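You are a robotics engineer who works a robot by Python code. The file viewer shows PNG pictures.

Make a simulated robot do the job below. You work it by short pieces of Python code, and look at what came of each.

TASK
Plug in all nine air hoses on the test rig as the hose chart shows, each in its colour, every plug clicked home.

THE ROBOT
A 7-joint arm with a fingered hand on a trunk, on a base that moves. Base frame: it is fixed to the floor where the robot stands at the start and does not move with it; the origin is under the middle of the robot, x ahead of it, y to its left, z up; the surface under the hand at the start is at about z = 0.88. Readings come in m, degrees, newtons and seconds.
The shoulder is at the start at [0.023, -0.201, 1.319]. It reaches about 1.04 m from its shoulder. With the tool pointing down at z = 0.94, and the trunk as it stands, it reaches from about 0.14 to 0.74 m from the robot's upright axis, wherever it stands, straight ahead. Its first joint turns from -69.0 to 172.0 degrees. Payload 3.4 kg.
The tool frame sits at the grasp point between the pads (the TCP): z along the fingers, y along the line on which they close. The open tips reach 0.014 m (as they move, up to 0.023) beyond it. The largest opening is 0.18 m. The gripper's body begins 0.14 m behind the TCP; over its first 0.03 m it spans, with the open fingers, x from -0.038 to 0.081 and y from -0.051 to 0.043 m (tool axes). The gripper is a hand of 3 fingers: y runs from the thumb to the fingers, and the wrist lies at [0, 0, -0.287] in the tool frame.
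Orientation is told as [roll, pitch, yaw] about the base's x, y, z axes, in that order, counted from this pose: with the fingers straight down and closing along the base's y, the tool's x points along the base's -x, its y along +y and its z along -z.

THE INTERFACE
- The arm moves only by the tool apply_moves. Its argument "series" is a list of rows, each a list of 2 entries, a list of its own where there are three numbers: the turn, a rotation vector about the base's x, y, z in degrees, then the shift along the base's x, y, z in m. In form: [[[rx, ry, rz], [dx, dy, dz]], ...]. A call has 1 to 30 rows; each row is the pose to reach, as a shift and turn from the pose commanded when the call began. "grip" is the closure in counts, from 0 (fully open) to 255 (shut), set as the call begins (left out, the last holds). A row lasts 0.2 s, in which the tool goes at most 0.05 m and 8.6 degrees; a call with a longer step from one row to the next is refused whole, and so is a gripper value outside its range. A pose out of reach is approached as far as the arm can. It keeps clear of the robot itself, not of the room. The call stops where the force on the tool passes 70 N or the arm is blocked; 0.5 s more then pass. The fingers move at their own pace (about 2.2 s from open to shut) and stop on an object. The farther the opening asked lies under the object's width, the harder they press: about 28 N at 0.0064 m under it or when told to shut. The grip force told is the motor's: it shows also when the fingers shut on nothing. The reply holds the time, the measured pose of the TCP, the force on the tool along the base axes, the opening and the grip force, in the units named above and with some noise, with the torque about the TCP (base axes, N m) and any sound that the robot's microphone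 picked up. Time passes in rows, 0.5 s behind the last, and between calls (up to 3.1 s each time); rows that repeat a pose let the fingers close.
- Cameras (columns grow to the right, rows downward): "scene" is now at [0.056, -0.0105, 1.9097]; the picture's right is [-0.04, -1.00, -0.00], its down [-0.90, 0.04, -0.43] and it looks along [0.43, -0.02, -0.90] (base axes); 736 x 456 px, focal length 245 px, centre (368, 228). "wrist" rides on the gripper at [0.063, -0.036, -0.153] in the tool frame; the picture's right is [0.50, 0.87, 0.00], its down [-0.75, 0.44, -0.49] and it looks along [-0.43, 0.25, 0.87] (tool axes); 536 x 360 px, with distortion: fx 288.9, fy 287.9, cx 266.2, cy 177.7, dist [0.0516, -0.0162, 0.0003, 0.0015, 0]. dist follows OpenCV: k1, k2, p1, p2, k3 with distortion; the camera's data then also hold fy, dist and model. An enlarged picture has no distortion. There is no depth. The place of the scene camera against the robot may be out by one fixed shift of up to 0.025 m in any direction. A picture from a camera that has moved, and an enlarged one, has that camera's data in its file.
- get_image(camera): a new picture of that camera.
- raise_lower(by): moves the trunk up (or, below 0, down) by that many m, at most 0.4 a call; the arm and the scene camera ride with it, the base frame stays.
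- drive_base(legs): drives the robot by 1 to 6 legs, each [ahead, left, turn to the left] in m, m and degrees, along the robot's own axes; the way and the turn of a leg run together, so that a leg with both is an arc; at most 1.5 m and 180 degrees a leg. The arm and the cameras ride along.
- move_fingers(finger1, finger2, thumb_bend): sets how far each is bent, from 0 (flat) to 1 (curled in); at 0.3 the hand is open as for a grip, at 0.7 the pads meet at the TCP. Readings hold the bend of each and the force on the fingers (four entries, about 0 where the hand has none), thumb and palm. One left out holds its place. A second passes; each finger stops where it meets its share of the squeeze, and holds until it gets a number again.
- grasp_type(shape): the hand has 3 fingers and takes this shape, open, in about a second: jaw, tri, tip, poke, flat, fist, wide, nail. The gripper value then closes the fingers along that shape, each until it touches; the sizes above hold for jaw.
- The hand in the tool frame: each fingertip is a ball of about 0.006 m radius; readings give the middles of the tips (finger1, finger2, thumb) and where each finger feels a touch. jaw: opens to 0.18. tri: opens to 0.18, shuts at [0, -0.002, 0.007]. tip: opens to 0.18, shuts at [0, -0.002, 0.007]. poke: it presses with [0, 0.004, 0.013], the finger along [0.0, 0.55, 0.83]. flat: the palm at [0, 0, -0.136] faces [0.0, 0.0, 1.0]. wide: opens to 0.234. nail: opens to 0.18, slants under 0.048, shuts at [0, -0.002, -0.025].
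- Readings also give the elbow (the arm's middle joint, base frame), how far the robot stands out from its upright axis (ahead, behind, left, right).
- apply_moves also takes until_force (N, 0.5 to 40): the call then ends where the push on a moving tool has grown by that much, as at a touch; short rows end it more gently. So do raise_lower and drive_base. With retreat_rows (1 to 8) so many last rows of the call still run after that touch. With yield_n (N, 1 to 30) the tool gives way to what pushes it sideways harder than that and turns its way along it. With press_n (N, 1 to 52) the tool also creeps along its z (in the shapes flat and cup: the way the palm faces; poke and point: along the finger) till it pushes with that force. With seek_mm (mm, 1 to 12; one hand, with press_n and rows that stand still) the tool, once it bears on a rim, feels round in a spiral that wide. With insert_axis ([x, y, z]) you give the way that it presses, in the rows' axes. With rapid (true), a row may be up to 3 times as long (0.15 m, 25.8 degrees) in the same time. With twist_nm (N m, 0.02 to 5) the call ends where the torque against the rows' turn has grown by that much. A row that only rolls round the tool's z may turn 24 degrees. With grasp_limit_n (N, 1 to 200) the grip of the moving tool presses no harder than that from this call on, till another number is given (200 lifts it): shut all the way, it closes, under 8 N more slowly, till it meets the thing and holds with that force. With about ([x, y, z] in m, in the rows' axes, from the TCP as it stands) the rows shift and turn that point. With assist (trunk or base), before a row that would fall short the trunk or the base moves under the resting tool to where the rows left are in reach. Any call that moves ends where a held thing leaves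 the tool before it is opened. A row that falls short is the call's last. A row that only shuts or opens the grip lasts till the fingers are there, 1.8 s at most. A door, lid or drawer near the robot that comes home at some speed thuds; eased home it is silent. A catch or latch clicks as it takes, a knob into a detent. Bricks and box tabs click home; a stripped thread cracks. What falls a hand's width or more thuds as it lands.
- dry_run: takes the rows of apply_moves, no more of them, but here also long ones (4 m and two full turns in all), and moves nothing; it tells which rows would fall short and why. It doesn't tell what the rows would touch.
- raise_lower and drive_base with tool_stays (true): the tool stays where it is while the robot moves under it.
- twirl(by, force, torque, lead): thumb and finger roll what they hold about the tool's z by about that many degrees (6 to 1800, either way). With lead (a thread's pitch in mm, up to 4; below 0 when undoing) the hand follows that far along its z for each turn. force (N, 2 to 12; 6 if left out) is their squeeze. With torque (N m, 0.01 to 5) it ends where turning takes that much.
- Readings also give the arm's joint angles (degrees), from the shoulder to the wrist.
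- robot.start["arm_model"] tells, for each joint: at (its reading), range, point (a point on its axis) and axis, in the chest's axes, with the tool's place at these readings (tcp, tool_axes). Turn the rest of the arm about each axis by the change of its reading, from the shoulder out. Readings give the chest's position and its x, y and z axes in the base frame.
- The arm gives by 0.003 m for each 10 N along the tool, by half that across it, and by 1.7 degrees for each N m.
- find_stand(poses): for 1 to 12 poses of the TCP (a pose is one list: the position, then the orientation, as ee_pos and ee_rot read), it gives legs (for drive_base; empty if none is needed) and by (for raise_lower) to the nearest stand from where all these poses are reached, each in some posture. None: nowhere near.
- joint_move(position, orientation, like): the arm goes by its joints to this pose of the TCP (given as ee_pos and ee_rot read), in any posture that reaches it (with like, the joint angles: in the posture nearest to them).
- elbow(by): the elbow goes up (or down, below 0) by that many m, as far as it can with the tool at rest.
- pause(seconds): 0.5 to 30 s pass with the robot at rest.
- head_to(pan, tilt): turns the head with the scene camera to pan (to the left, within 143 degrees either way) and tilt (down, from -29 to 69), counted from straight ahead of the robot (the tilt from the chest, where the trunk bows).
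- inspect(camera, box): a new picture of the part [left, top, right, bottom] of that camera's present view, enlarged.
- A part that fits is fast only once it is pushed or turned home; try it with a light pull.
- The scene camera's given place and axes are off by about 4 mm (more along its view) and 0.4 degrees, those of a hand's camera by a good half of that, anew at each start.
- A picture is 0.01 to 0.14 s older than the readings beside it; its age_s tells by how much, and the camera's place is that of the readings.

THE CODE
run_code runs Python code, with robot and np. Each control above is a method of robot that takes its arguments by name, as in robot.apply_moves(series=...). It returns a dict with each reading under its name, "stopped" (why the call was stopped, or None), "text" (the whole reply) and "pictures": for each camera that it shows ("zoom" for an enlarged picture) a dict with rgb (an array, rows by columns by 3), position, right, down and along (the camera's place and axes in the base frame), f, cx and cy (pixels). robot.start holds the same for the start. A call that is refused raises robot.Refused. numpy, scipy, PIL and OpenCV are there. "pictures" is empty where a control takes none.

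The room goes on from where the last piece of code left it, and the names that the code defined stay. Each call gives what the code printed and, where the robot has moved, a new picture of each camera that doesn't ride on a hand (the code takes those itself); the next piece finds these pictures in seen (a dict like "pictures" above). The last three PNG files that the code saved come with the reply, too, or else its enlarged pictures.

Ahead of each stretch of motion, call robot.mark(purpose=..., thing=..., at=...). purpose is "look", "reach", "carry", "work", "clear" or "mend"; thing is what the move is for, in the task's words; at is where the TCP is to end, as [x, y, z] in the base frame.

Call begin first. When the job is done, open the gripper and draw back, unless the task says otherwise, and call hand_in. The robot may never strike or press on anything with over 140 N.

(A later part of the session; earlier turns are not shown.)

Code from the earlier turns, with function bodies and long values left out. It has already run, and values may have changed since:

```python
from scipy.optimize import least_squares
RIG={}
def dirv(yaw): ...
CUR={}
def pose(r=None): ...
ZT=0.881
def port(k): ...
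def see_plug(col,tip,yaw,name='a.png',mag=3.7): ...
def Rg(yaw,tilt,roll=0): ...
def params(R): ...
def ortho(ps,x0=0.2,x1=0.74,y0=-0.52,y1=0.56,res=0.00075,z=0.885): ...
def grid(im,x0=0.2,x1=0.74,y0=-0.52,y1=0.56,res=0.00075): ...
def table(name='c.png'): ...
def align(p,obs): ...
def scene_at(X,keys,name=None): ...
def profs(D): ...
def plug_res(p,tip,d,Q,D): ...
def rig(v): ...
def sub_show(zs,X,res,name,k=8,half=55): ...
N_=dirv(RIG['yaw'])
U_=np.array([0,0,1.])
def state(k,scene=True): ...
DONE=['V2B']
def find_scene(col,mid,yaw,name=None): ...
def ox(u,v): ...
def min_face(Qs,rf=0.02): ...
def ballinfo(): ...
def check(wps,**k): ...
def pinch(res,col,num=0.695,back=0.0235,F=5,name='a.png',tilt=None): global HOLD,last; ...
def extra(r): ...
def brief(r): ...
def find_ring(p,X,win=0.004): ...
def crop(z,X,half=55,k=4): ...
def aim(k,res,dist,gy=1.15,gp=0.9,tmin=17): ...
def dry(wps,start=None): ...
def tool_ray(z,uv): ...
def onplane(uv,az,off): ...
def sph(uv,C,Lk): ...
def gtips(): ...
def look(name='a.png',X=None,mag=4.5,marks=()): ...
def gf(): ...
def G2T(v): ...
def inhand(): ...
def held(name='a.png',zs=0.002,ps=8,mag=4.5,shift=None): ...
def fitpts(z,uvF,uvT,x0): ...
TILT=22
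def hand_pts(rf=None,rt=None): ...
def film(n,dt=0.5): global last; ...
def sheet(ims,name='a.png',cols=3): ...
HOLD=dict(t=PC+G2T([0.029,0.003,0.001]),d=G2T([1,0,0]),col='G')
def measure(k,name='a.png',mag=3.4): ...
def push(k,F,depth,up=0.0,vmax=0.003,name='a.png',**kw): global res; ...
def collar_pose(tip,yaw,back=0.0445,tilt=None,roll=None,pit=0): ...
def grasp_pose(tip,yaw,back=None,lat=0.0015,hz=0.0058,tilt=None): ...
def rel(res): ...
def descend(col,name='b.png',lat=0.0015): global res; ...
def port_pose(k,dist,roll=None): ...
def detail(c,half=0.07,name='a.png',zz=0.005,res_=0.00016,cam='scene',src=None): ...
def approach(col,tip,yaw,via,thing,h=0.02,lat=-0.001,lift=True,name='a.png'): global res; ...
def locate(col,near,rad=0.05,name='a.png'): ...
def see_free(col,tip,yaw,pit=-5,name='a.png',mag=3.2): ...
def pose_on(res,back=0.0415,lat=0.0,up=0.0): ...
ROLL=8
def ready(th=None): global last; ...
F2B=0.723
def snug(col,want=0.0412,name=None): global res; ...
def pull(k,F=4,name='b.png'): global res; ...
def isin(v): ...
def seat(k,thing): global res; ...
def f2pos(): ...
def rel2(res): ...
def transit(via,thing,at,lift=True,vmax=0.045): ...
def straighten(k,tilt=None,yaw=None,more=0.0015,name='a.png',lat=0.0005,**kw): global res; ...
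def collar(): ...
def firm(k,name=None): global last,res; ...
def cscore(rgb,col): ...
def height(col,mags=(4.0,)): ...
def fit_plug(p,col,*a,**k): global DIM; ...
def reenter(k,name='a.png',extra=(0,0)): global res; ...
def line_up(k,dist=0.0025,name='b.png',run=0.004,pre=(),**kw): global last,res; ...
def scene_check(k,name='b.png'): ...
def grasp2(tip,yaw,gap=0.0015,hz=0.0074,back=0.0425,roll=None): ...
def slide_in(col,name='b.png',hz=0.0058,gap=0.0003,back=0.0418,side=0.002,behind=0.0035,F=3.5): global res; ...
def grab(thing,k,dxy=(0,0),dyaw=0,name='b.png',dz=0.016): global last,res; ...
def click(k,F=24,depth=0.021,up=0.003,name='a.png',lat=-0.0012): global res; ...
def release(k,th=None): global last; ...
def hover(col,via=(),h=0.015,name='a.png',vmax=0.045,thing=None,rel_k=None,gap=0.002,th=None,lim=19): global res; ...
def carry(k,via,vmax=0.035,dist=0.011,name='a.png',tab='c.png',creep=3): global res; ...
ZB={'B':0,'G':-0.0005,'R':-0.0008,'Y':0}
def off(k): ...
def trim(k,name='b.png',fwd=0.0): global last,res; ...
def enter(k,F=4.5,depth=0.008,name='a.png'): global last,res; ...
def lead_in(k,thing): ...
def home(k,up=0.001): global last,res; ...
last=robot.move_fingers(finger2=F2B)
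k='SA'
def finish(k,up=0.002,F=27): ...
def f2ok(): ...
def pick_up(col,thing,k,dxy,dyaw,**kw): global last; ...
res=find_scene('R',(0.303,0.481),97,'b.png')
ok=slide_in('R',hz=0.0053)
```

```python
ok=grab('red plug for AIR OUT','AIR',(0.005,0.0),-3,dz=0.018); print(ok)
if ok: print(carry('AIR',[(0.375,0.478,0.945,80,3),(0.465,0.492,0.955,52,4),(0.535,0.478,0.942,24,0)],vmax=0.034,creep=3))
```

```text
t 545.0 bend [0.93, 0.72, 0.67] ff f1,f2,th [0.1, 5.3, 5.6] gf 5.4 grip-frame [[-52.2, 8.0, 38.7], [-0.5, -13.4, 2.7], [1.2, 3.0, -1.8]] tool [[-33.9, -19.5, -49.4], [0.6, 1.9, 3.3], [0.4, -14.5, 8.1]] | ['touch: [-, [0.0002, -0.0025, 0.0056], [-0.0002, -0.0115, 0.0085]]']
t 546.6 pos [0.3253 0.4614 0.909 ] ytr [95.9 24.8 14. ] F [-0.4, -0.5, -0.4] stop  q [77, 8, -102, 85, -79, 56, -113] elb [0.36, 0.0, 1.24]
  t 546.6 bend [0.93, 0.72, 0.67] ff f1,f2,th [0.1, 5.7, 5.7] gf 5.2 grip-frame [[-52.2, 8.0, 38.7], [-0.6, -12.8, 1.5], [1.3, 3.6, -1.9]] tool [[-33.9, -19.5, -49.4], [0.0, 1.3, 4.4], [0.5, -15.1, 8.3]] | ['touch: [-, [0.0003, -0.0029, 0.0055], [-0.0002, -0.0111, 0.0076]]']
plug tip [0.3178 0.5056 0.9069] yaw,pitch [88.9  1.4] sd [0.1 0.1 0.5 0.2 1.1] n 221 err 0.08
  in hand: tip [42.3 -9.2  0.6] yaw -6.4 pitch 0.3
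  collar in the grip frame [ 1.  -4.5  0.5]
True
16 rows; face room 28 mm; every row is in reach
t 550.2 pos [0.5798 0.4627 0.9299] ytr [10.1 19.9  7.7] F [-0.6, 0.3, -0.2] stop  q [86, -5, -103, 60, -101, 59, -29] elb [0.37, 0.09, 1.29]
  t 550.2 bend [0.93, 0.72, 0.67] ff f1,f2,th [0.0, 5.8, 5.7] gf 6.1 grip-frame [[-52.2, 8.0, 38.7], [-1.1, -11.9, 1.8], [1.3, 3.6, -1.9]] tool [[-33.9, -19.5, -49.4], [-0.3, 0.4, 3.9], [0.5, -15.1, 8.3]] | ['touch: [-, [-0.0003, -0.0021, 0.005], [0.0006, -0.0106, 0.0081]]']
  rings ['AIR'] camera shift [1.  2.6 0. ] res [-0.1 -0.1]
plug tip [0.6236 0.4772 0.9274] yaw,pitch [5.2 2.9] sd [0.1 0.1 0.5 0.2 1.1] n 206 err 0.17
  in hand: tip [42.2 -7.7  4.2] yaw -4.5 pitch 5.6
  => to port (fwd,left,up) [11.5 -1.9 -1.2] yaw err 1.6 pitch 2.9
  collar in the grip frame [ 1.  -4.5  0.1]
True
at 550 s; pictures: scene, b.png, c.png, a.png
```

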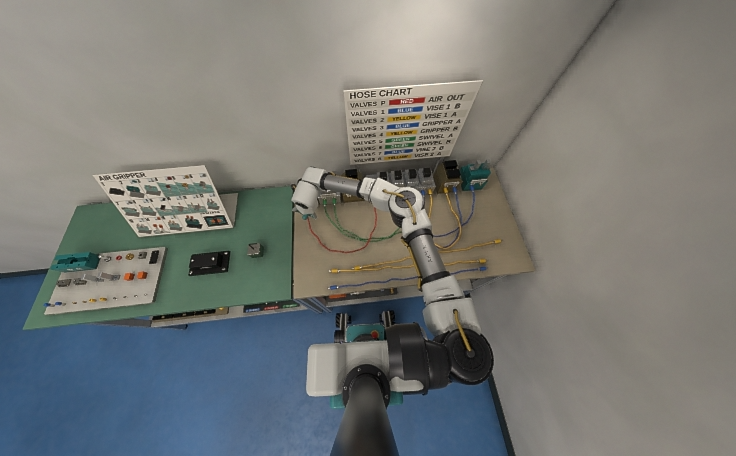

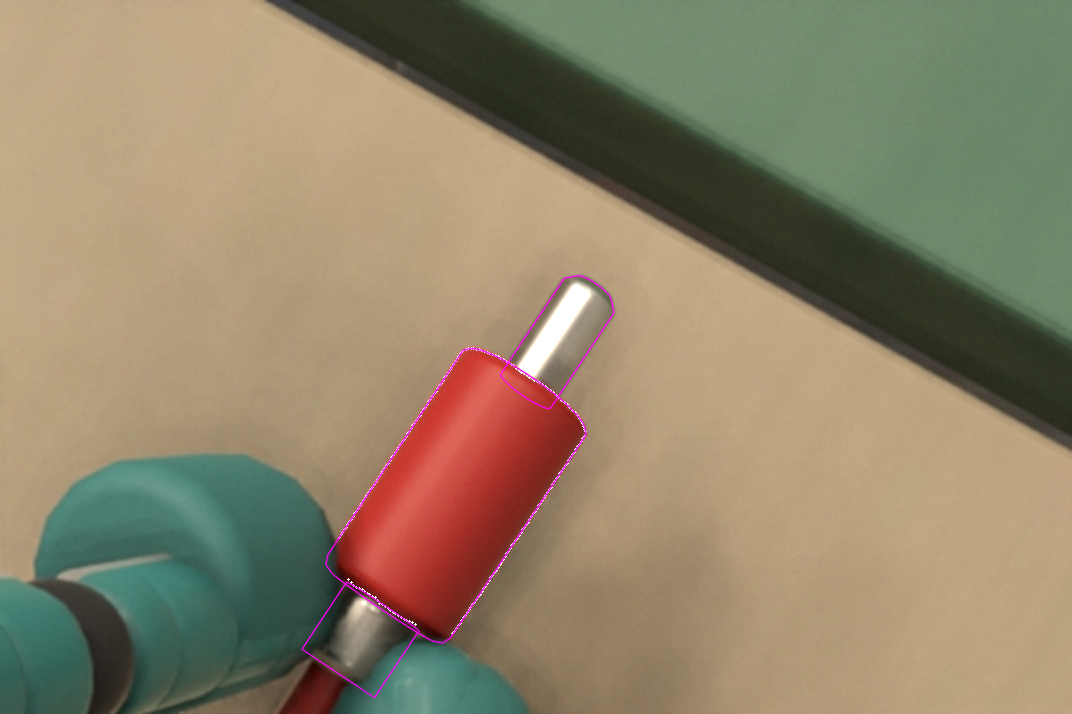

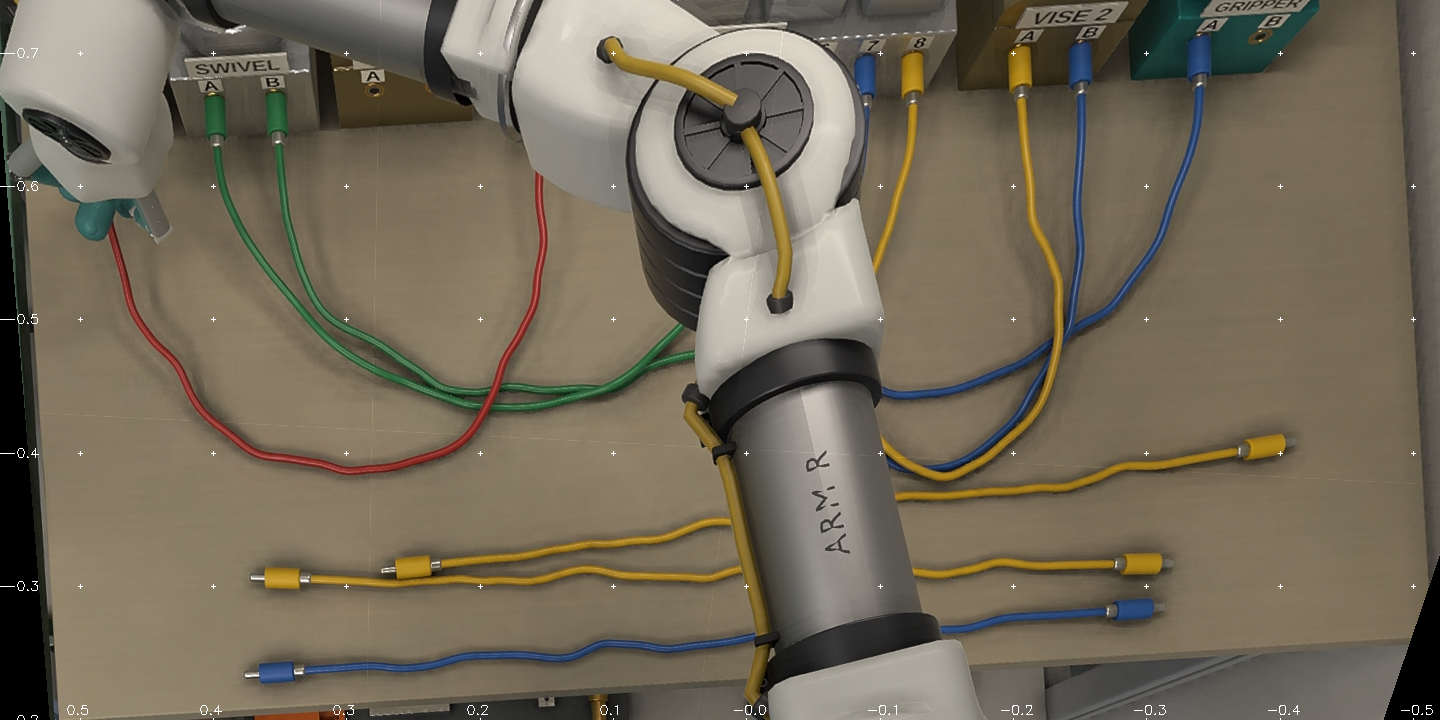

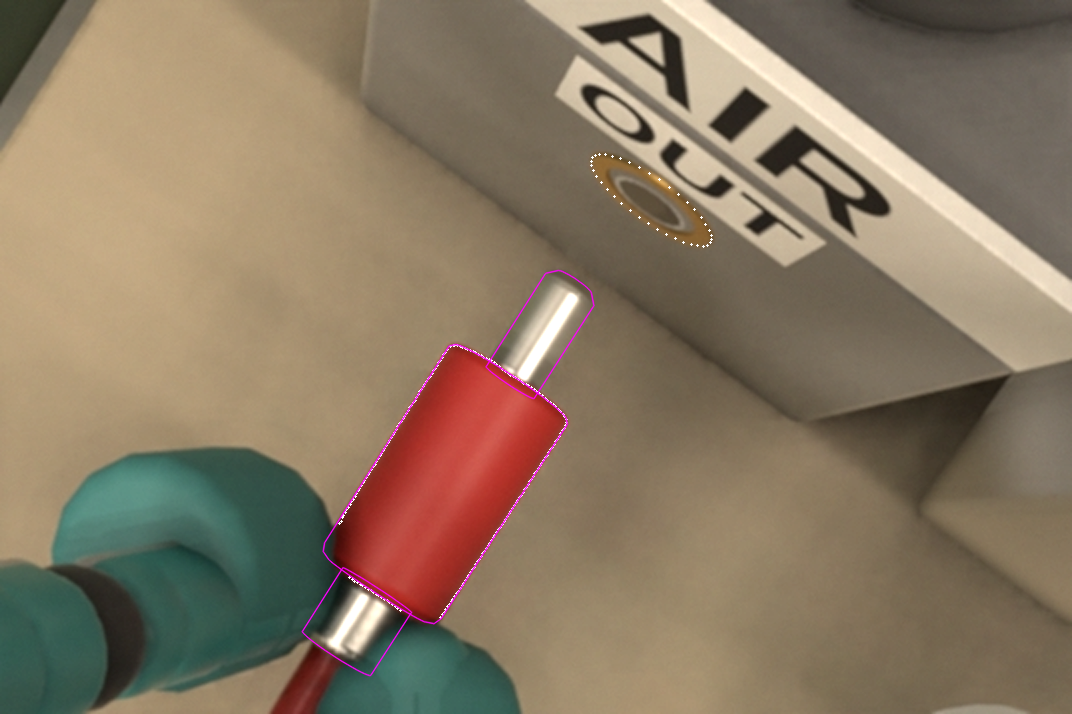

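```python
def port_pose(k,dist,roll=None):
    "hand pose that puts the plug's tip dist before the port, the plug along the port's axis"
    roll=ROLL if roll is None else roll
    s=least_squares(lambda x:(Rg(x[0],x[1],roll)@HOLD['d']-N_),[RIG['yaw'],TILT]); a=(s.x[0],float(np.clip(s.x[1],max(18,min(s.x[1]+3.5,18)) if s.x[1]>14.5 else s.x[1]+3.5,32)),roll)
    return port(k)+U_*ZB[HOLD['col']]-CUR.get('shift',0)-N_*dist-Rg(*a)@HOLD['t'],a
def lead_in(k,thing):
    robot.mark(purpose='work',thing=thing,at=(port_pose(k,-0.012)[0]).tolist())
    line_up(k,0.004,name='b.png',run=0.0035); collar(); v=off(k)
    if abs(res[1]-RIG['yaw'])>5 or abs(res[2])>6 or v[0]<0.0005: print('NOT LINED UP'); return False
    for i in range(2):
        if np.hypot(v[1],v[2])>0.0015: v=trim(k,fwd=max(0,v[0]-0.004))
    if np.hypot(v[1],v[2])>0.0018: print('NOT CENTRED'); return False
    v=enter(k)
    if not (v[0]<-0.0028 and abs(res[1]-RIG['yaw'])<8 and abs(res[2])<8): print('NOT IN'); return False
    return True
ZB['R']=-0.0004; k='AIR'
ok=lead_in(k,'red plug into AIR OUT'); print(ok)
if ok: print(home(k,up=0.001),DONE)
```

```text
t 551.2 pos [0.5877 0.4658 0.9298] ytr [ 8.  17.7  8.3] F [0.2, -0.4, 0.5] stop  q [85, -6, -102, 55, -98, 61, -32] elb [0.37, 0.1, 1.29]
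  t 551.2 bend [0.93, 0.72, 0.67] ff f1,f2,th [0.1, 5.8, 5.8] gf 6.1 grip-frame [[-52.2, 8.0, 38.7], [-1.1, -11.9, 1.8], [1.3, 3.6, -1.9]] tool [[-33.9, -19.5, -49.4], [-0.3, 0.4, 3.9], [0.5, -15.1, 8.3]] | ['touch: [-, [-0.0003, -0.0031, 0.0043], [0.0003, -0.0114, 0.0076]]']
  rings ['AIR'] camera shift [1.4 0.7 0. ] res [ 0.  -0.1]
plug tip [0.6322 0.4774 0.9263] yaw,pitch [3.6 1.4] sd [0.1 0.1 0.6 0.2 1.1] n 206 err 0.15
  in hand: tip [42.2 -7.4  4.8] yaw -4.2 pitch 6.3
  => to port (fwd,left,up) [ 2.9 -1.5 -0.1] yaw err 0.1 pitch 1.4
  collar in the grip frame [ 1.  -4.4  0.2]
t 552.0 pos [0.5876 0.4621 0.9292] ytr [ 8.  17.8  8.3] F [0.5, -0.3, 0.4] stop  q [85, -6, -102, 56, -99, 61, -31] elb [0.36, 0.09, 1.29]
  rings ['AIR'] camera shift [2.2 1.8 0. ] res [-0.  -0.1]
plug tip [0.6329 0.4747 0.9257] yaw,pitch [3.4 1. ] sd [0.1 0.1 0.5 0.2 1.2] n 206 err 0.17
  in hand: tip [42.1 -7.6  4.6] yaw -4.5 pitch 5.9
  => to port (fwd,left,up) [2.4 1.2 0.5] yaw err -0.2 pitch 1.0
t 553.9 pos [0.5945 0.4653 0.9308] ytr [ 8.1 17.7  8.3] F [-1.5, -0.2, -0.4] stop stopped in row 5: the force on the tool changed by as much a q [85, -6, -102, 53, -98, 61, -34] elb [0.37, 0.1, 1.29]
  t 553.9 bend [0.93, 0.72, 0.67] ff f1,f2,th [0.0, 5.9, 7.0] gf 6.3 grip-frame [[-52.2, 8.0, 38.7], [-2.7, -11.4, 1.1], [0.6, 4.2, -3.4]] tool [[-33.9, -19.5, -49.4], [-2.1, -0.1, 4.0], [-0.7, -15.7, 9.4]] | ['touch: [-, [-0.0008, -0.0043, 0.0043], [-0.0001, -0.0123, 0.0071]]']
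plug tip [0.6387 0.4764 0.9265] yaw,pitch [0.5 0.4] sd [0.1 0.1 0.5 0.2 1.1] n 195 err 0.16
  in hand: tip [40.9 -9.1  4.1] yaw -7.6 pitch 5.8
  => to port (fwd,left,up) [-3.5 -0.1 -0.3] yaw err -3.1 pitch 0.4
  collar in the grip frame [-0.  -3.7 -0.1]
True
t 554.7 pos [0.5966 0.4655 0.9301] ytr [ 8.  17.7  8.3] F [-3.6, -1.1, -0.7] stop  q [85, -6, -102, 53, -98, 61, -34] elb [0.37, 0.1, 1.29]
  t 555.7 bend [0.93, 0.71, 0.69] ff f1,f2,th [0.0, 9.8, 11.3] gf 10.4 grip-frame [[-52.2, 8.0, 38.7], [-0.9, -14.9, 0.5], [1.7, -0.8, -3.0]] tool [[-33.9, -19.5, -49.4], [-0.6, 3.4, 5.2], [0.5, -10.7, 9.4]] | ['touch: [-, [0.001, 0.0, 0.0062], [0.0008, -0.0086, 0.0089]]']
plug tip [0.6417 0.4769 0.9263] yaw,pitch [7.9 1.9] sd [0.1 0.1 0.6 0.2 1.1] n 196 err 0.14
  in hand: tip [41.9 -8.9  3.4] yaw 0.1 pitch 6.2
  => to port (fwd,left,up) [-6.6 -0.5 -0.1] yaw err 4.4 pitch 1.9
  collar in the grip frame [ 0.6 -8.9 -1.1]
  collar height with the tip on the axis -1.2
t 558.2 pos [0.605  0.4696 0.9319] ytr [ 8.5 16.9  8.4] F [-29.4, -4.4, 3.1] stop  q [84, -9, -100, 46, -96, 61, -40] elb [0.36, 0.12, 1.28]
  >> heard: snap
  t 558.2 bend [0.93, 0.71, 0.69] ff f1,f2,th [0.0, 16.9, 24.4] gf 20.1 grip-frame [[-52.2, 8.0, 38.7], [-3.2, -14.8, -0.5], [1.7, -0.8, -3.0]] tool [[-33.9, -19.5, -49.4], [-3.2, 3.3, 5.3], [0.5, -10.7, 9.4]] | ['touch: [-, [-0.0013, 0.0013, 0.0066], [0.0014, -0.0081, 0.009]]']
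plug tip [0.6467 0.476  0.9249] yaw,pitch [1.2 0.2] sd [0.1 0.1 0.6 0.3 1.3] n 169 err 0.17
  in hand: tip [ 38.  -14.    2.4] yaw -7.2 pitch 6.4
  => to port (fwd,left,up) [-11.5   0.7   1.3] yaw err -2.3 pitch 0.2
t 560.2 pos [0.6017 0.4671 0.9287] ytr [ 7.7 18.2  8.4] F [7.9, 1.5, 2.4] stop  q [85, -7, -102, 52, -98, 60, -34] elb [0.36, 0.11, 1.29]
  >> mean force: [5.56, 1.92, 2.2]
  t 560.2 bend [0.93, 0.71, 0.7] ff f1,f2,th [0.1, 7.1, 11.0] gf 8.8 grip-frame [[-52.2, 8.0, 38.7], [-1.1, -16.6, 2.5], [0.7, -2.8, -1.7]] tool [[-33.9, -19.5, -49.4], [-0.1, 5.1, 3.3], [0.0, -8.7, 7.8]] | ['touch: [-, [-0.0007, 0.0023, 0.0073], [0.0004, -0.0064, 0.008]]']
plug tip [0.6471 0.477  0.9252] yaw,pitch [6.2 2.5] sd [0.1 0.1 0.6 0.2 1.2] n 194 err 0.15
  in hand: tip [ 41.9 -10.    4.7] yaw -1.2 pitch 6.4
  => to port (fwd,left,up) [-12.   -0.2   1. ] yaw err 2.7 pitch 2.5
depth after pull 12.0 mm force [7.9, 1.5, 2.4]
True ['V2B', '6', 'V2A', '8', '7', '5', '3', 'GA', 'P', 'SB', 'SA', 'AIR']
at 560 s; pictures: scene, c.png, b.png, a.png
```

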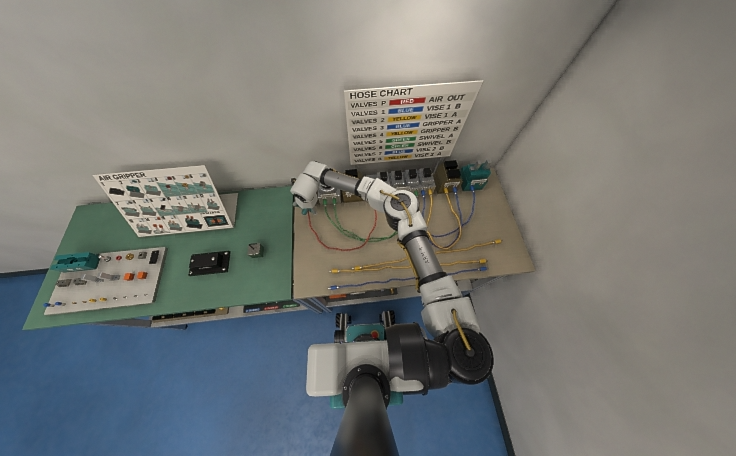

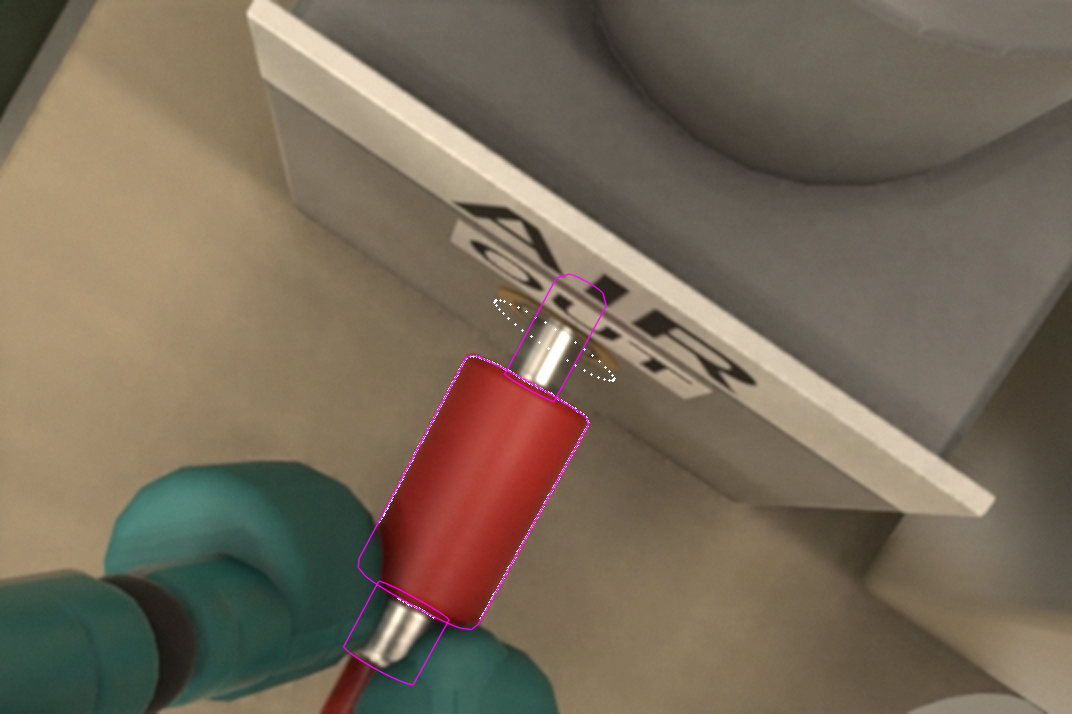

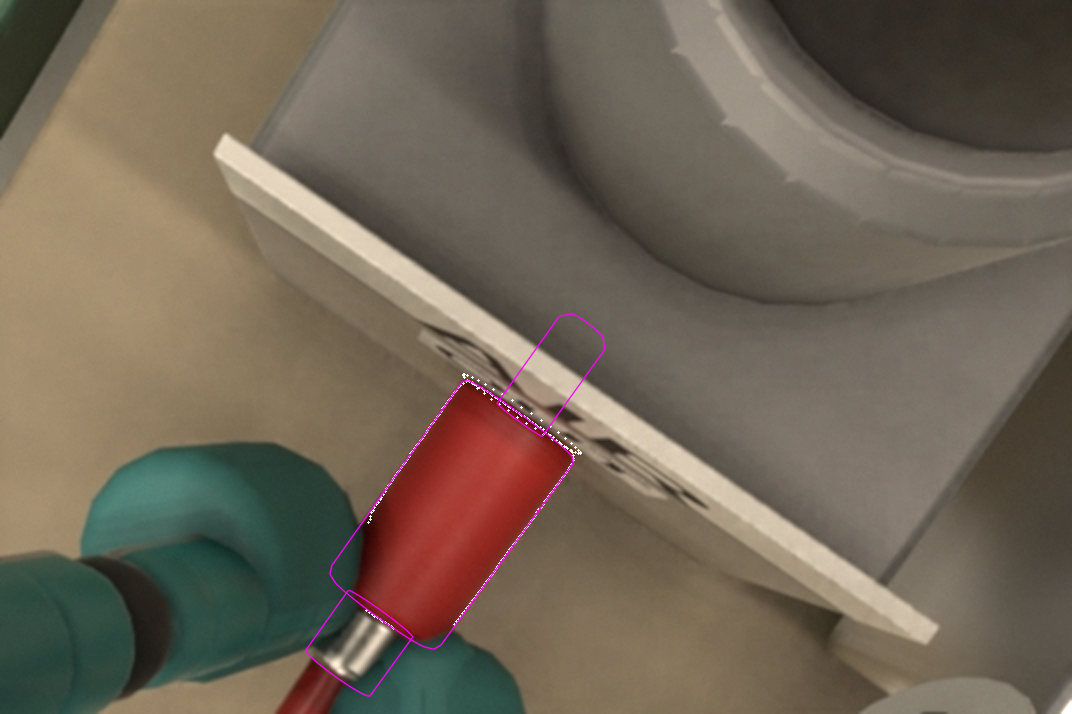

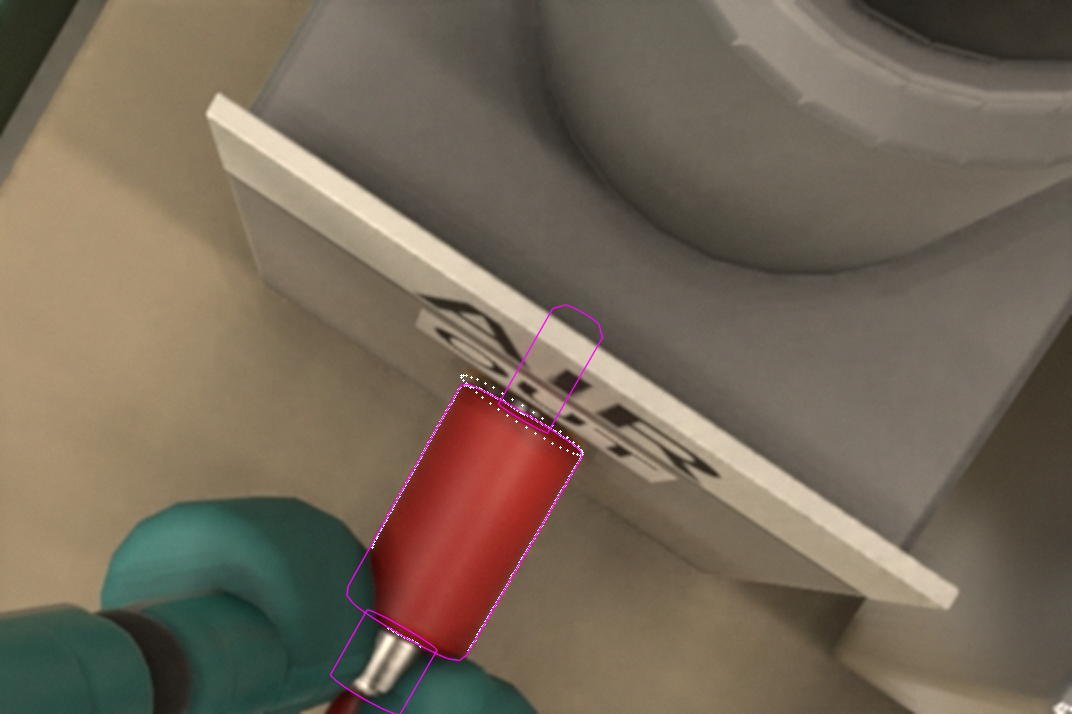

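```python
table('c.png'); detail((0.31,0.25),0.06,'a.png')
```

```text
at 560 s; pictures: c.png, a.png
```

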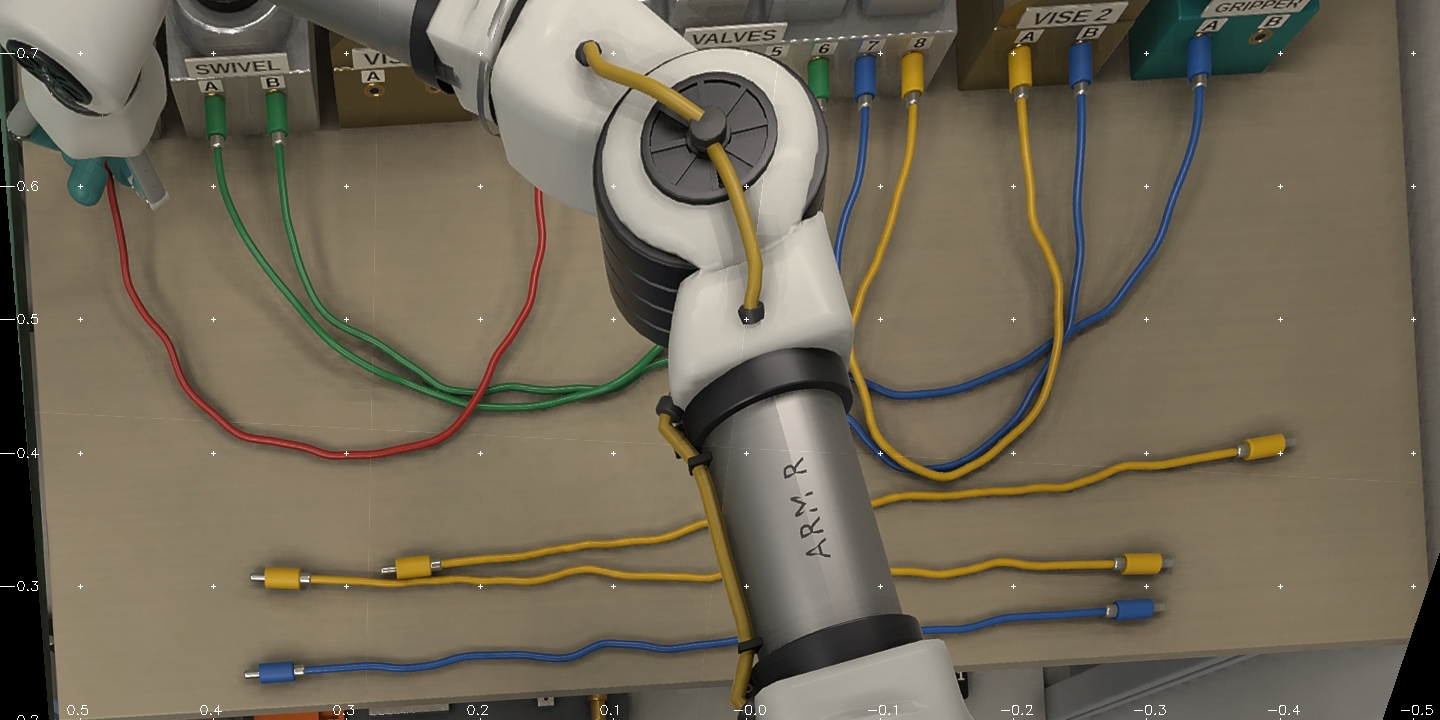

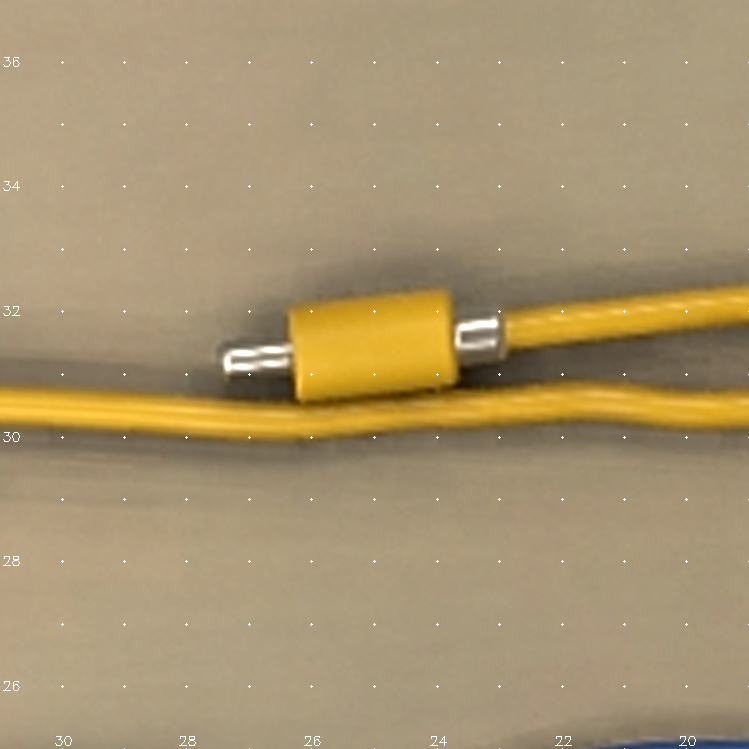

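```python
table('c.png')
import inspect as _i
print(DONE)
```

```text
['V2B', '6', 'V2A', '8', '7', '5', '3', 'GA', 'P', 'SB', 'SA', 'AIR']
at 560 s; pictures: c.png
```

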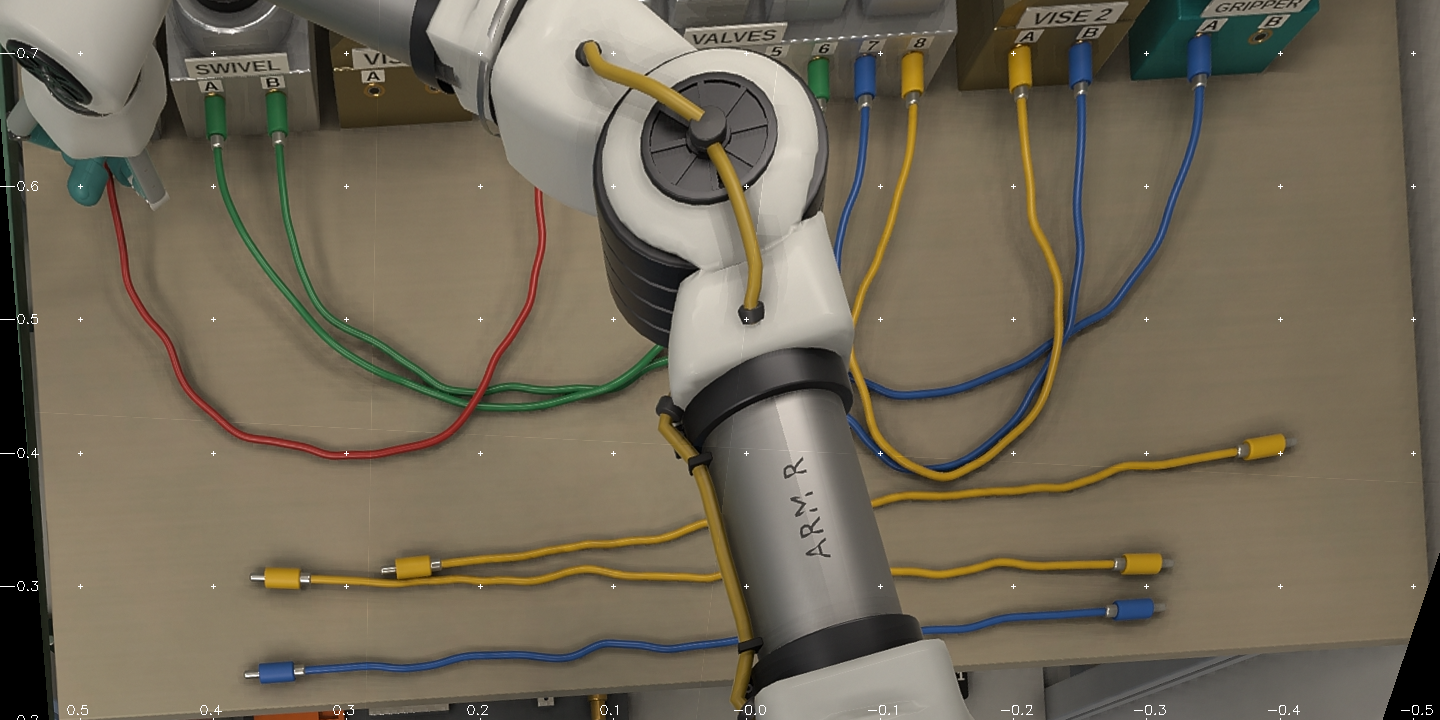

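```python
print(ZB)
res=find_scene('Y',(0.405,-0.390),-82,'c.png'); print(res)
ok=hover('Y',[(0.545,0.425,0.975,2,8),(0.47,0.02,0.985,-42,12),(0.42,-0.28,0.965,-77,16)],thing='yellow hose, plug for GRIPPER B',rel_k='AIR'); print(ok)
```

```text
{'B': 0, 'G': -0.0012, 'R': -0.0004, 'Y': 0}
plug tip [ 0.4086 -0.409   0.8883] yaw,pitch [-79.7  -0.2] sd [0.1 0.1 0.1 0.2 0.2] n 307 err 1.7
(array([ 0.4085825 , -0.40900407,  0.888317  ]), np.float64(-79.67044820186207), np.float64(-0.15007329378209658))
24 rows; face room 11 mm; every row is in reach
  t 561.7 bend [0.93, 0.71, 0.62] ff f1,f2,th [0.0, 0.5, 0.0] gf 0.2 grip-frame [[-52.2, 8.0, 38.7], [-3.2, -13.8, 0.8], [0.7, 13.7, -0.6]] tool [[-33.9, -19.5, -49.4], [-2.7, 2.3, 4.1], [0.4, -25.2, 6.8]] | ['touch: [-, [0.0007, -0.0024, 0.0053], -]']
t 567.6 pos [ 0.3889 -0.3627  0.9081] ytr [-79.6  24.7  16.6] F [0.5, -0.2, 0.3] stop  q [102, 95, -121, 108, -128, 60, 21] elb [-0.01, -0.36, 1.31]
  t 567.6 bend [0.93, 0.72, 0.62] ff f1,f2,th [0.1, 0.0, 0.0] gf 0.1 grip-frame [[-52.2, 8.0, 38.7], [-0.6, -12.3, 1.8], [0.7, 13.7, -0.6]] tool [[-33.9, -19.5, -49.4], [0.1, 0.8, 4.1], [0.4, -25.2, 6.8]] | []
plug tip [ 0.4103 -0.4099  0.8886] yaw,pitch [-80.4  -0.9] sd [0.1 0.1 0.4 0.2 0.6] n 297 err 0.21
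  vs finger2: tip ahead 48.5, axis left 12.5 (10.3 = touch), collar above -15.3; f2 height 23.2
True
at 568 s; pictures: scene, c.png, a.png
```

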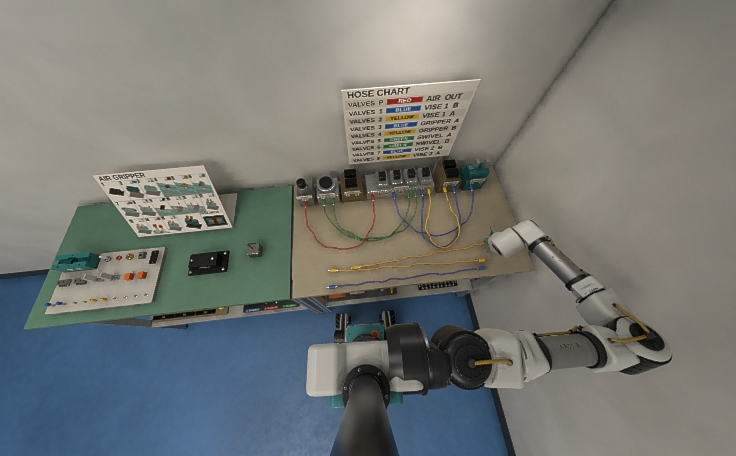

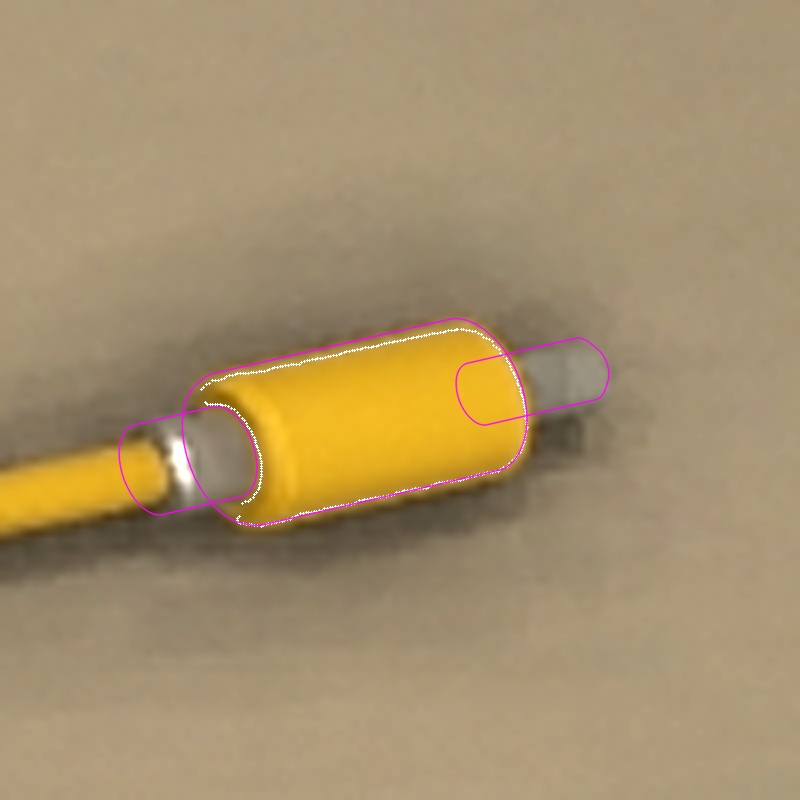

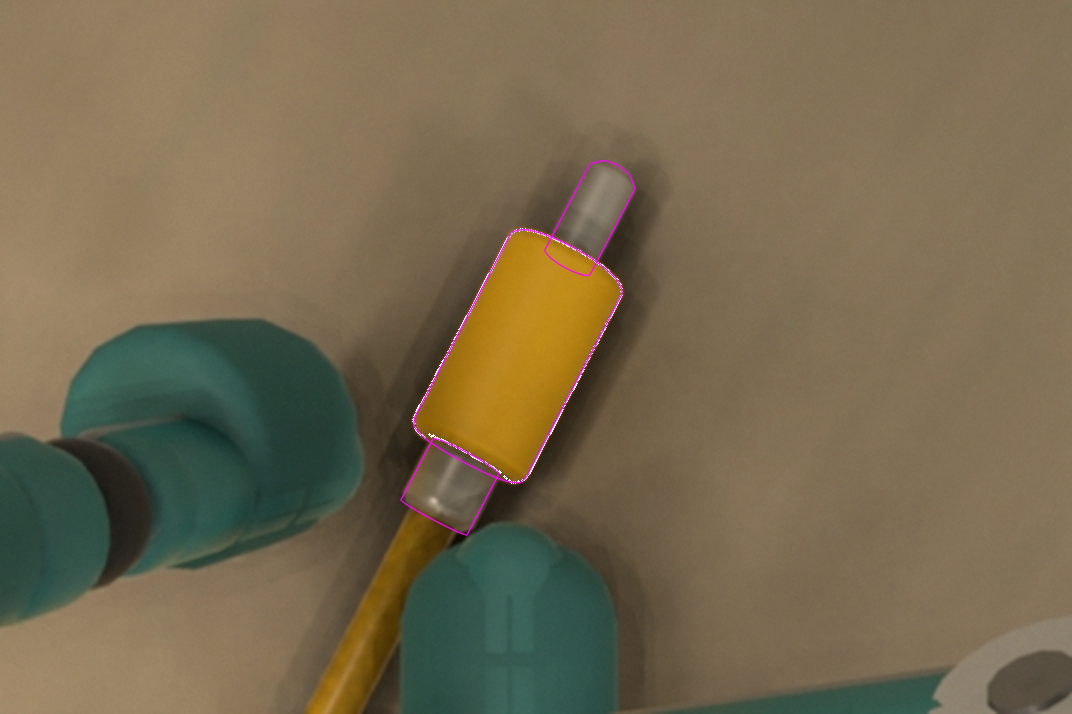

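```python
print(f2ok())
if not f2ok(): last=robot.move_fingers(finger2=F2B)
ok=slide_in('Y',hz=0.0053); print(ok); height('Y',(3.0,))
```

```text
True
t 569.3 pos [ 0.3905 -0.3707  0.8898] ytr [-80.4  25.5  16.8] F [0.7, -0.5, 0.1] stop  q [100, 93, -123, 106, -130, 58, 24] elb [-0.0, -0.36, 1.31]
  t 569.3 bend [0.93, 0.72, 0.62] ff f1,f2,th [0.0, 0.0, 0.0] gf 0.0 grip-frame [[-52.2, 8.0, 38.7], [-0.6, -12.3, 1.8], [0.7, 13.7, -0.6]] tool [[-33.9, -19.5, -49.4], [0.1, 0.8, 4.1], [0.4, -25.2, 6.8]] | []
plug tip [ 0.4111 -0.4111  0.8888] yaw,pitch [-80.3  -0.8] sd [0.1 0.1 0.3 0.2 0.5] n 259 err 0.23
  in hand: tip [40.7  1.2 -2. ] yaw -0.2 pitch -4.2
  vs finger2: tip ahead 41.7, axis left 12.8 (10.3 = touch), collar above 3.1; f2 height 5.0
False
plug tip [ 0.4111 -0.4111  0.889 ] yaw,pitch [-80.3  -0.7] sd [0.1 0.1 0.3 0.2 0.6] n 261 err 0.16
  sleeve centre above finger 2 [3.3]
at 569 s; pictures: scene, b.png, a.png
```

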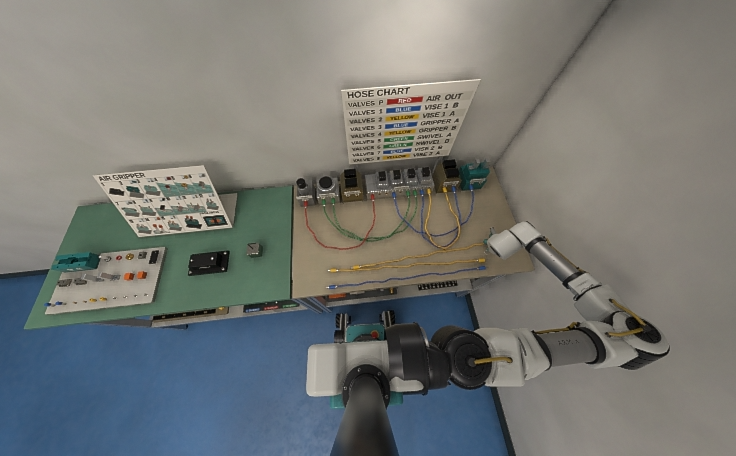

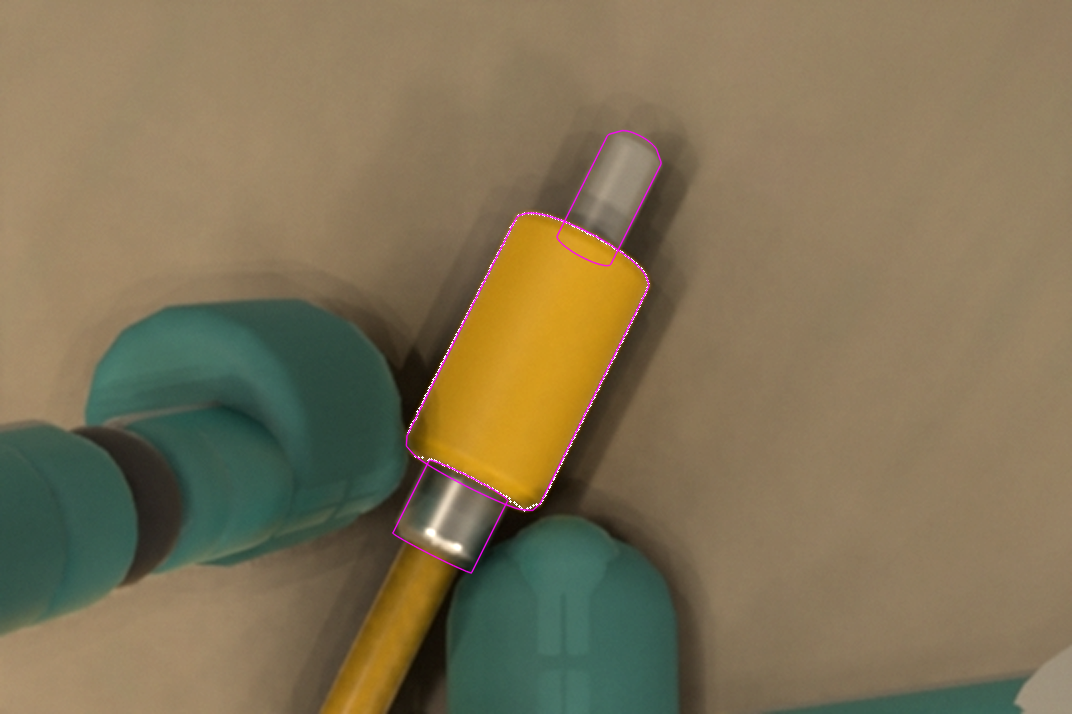

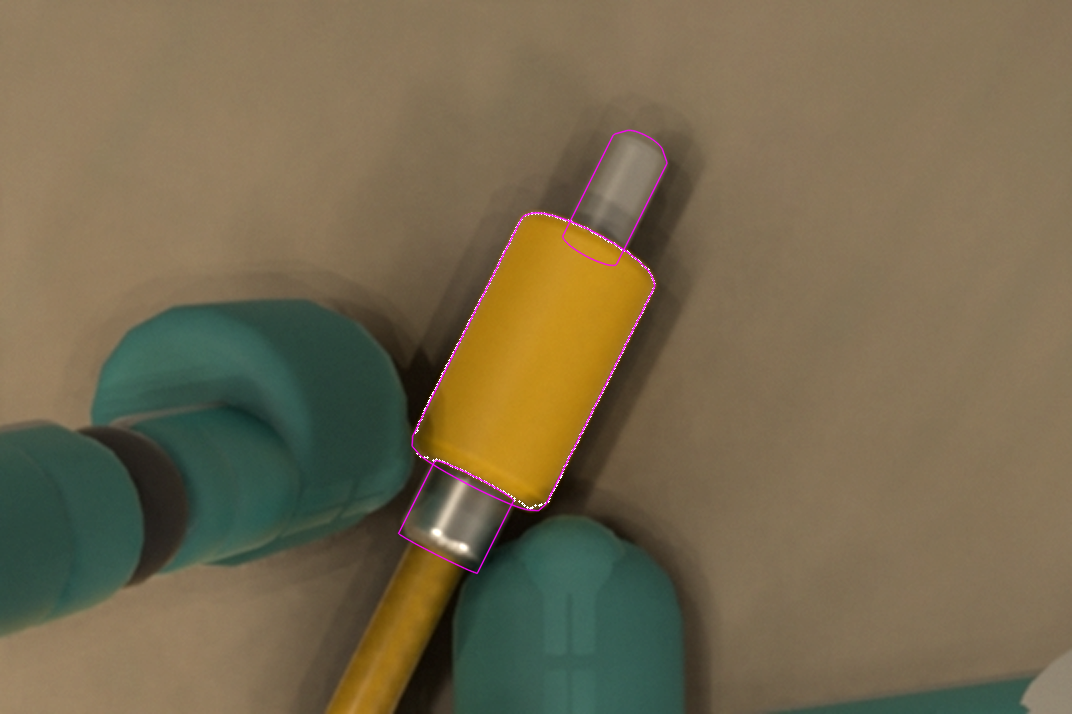

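```python
d=0.0008*dirv(res[1]+90)+np.array([0,0,0.0010])
last=robot.apply_moves(series=[[[0,0,0],d.round(5).tolist()]]); brief(last); gf()
res=see_plug('Y',res[0],res[1],name='a.png',mag=3.0); rel2(res)
h=f2pos()[2]-ZT; v=res[0]-f2pos()
if 0.0053<h<0.0070 and 0.0408<v@dirv(res[1])<0.0436:
    ok=grab('yellow hose, plug for GRIPPER B','GB',(0.004,-0.002),3,dz=0.018); print(ok)
```

```text
t 569.9 pos [ 0.3902 -0.3709  0.8898] ytr [-80.4  25.4  16.8] F [0.3, 0.0, -0.5] stop  q [100, 93, -122, 106, -130, 58, 24] elb [-0.0, -0.36, 1.31]
  t 569.9 bend [0.93, 0.72, 0.62] ff f1,f2,th [0.1, 0.0, 0.1] gf 0.1 grip-frame [[-52.2, 8.0, 38.7], [-0.6, -12.3, 1.8], [0.7, 13.7, -0.6]] tool [[-33.9, -19.5, -49.4], [0.1, 0.8, 4.1], [0.4, -25.2, 6.8]] | []
plug tip [ 0.4098 -0.411   0.8887] yaw,pitch [-80.3  -0.7] sd [0.1 0.1 0.3 0.2 0.6] n 261 err 0.19
  vs finger2: tip ahead 41.2, axis left 11.8 (10.3 = touch), collar above 3.0; f2 height 5.0
at 570 s; pictures: scene, a.png
```

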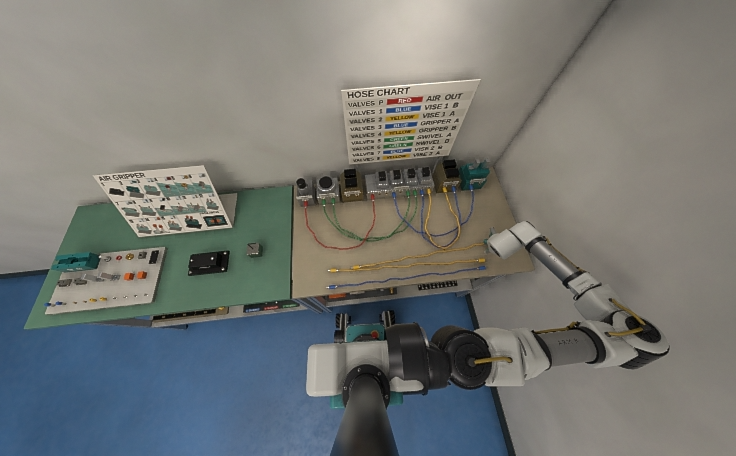

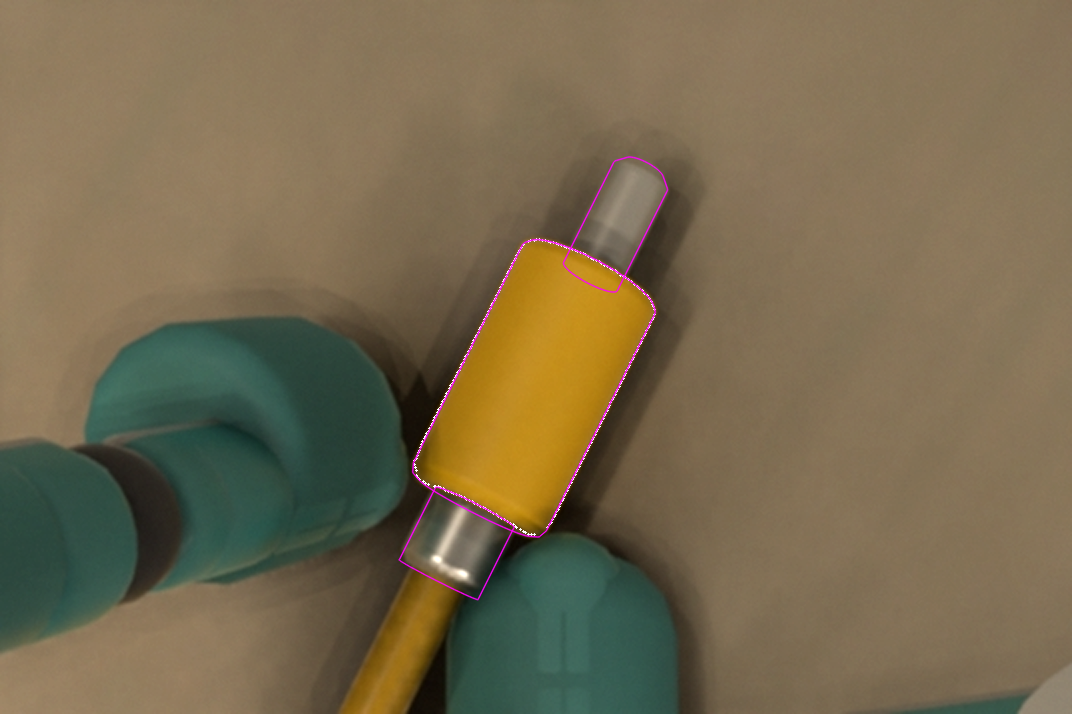

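```python
height('Y',(3.0,4.0)); print(last['ee_pos'], pose()[0], f2pos())
```

```text
plug tip [ 0.4097 -0.411   0.889 ] yaw,pitch [-80.3  -0.7] sd [0.1 0.1 0.3 0.2 0.6] n 262 err 0.23
plug tip [ 0.4097 -0.411   0.8891] yaw,pitch [-80.3  -0.6] sd [0.1 0.1 0.3 0.2 0.5] n 237 err 0.25
  sleeve centre above finger 2 [3.3 3.3]
[0.3902, -0.3709, 0.8898] [ 0.3902 -0.3709  0.8898] [ 0.39120007 -0.37237162  0.88596931]
at 570 s; pictures: a.png
```

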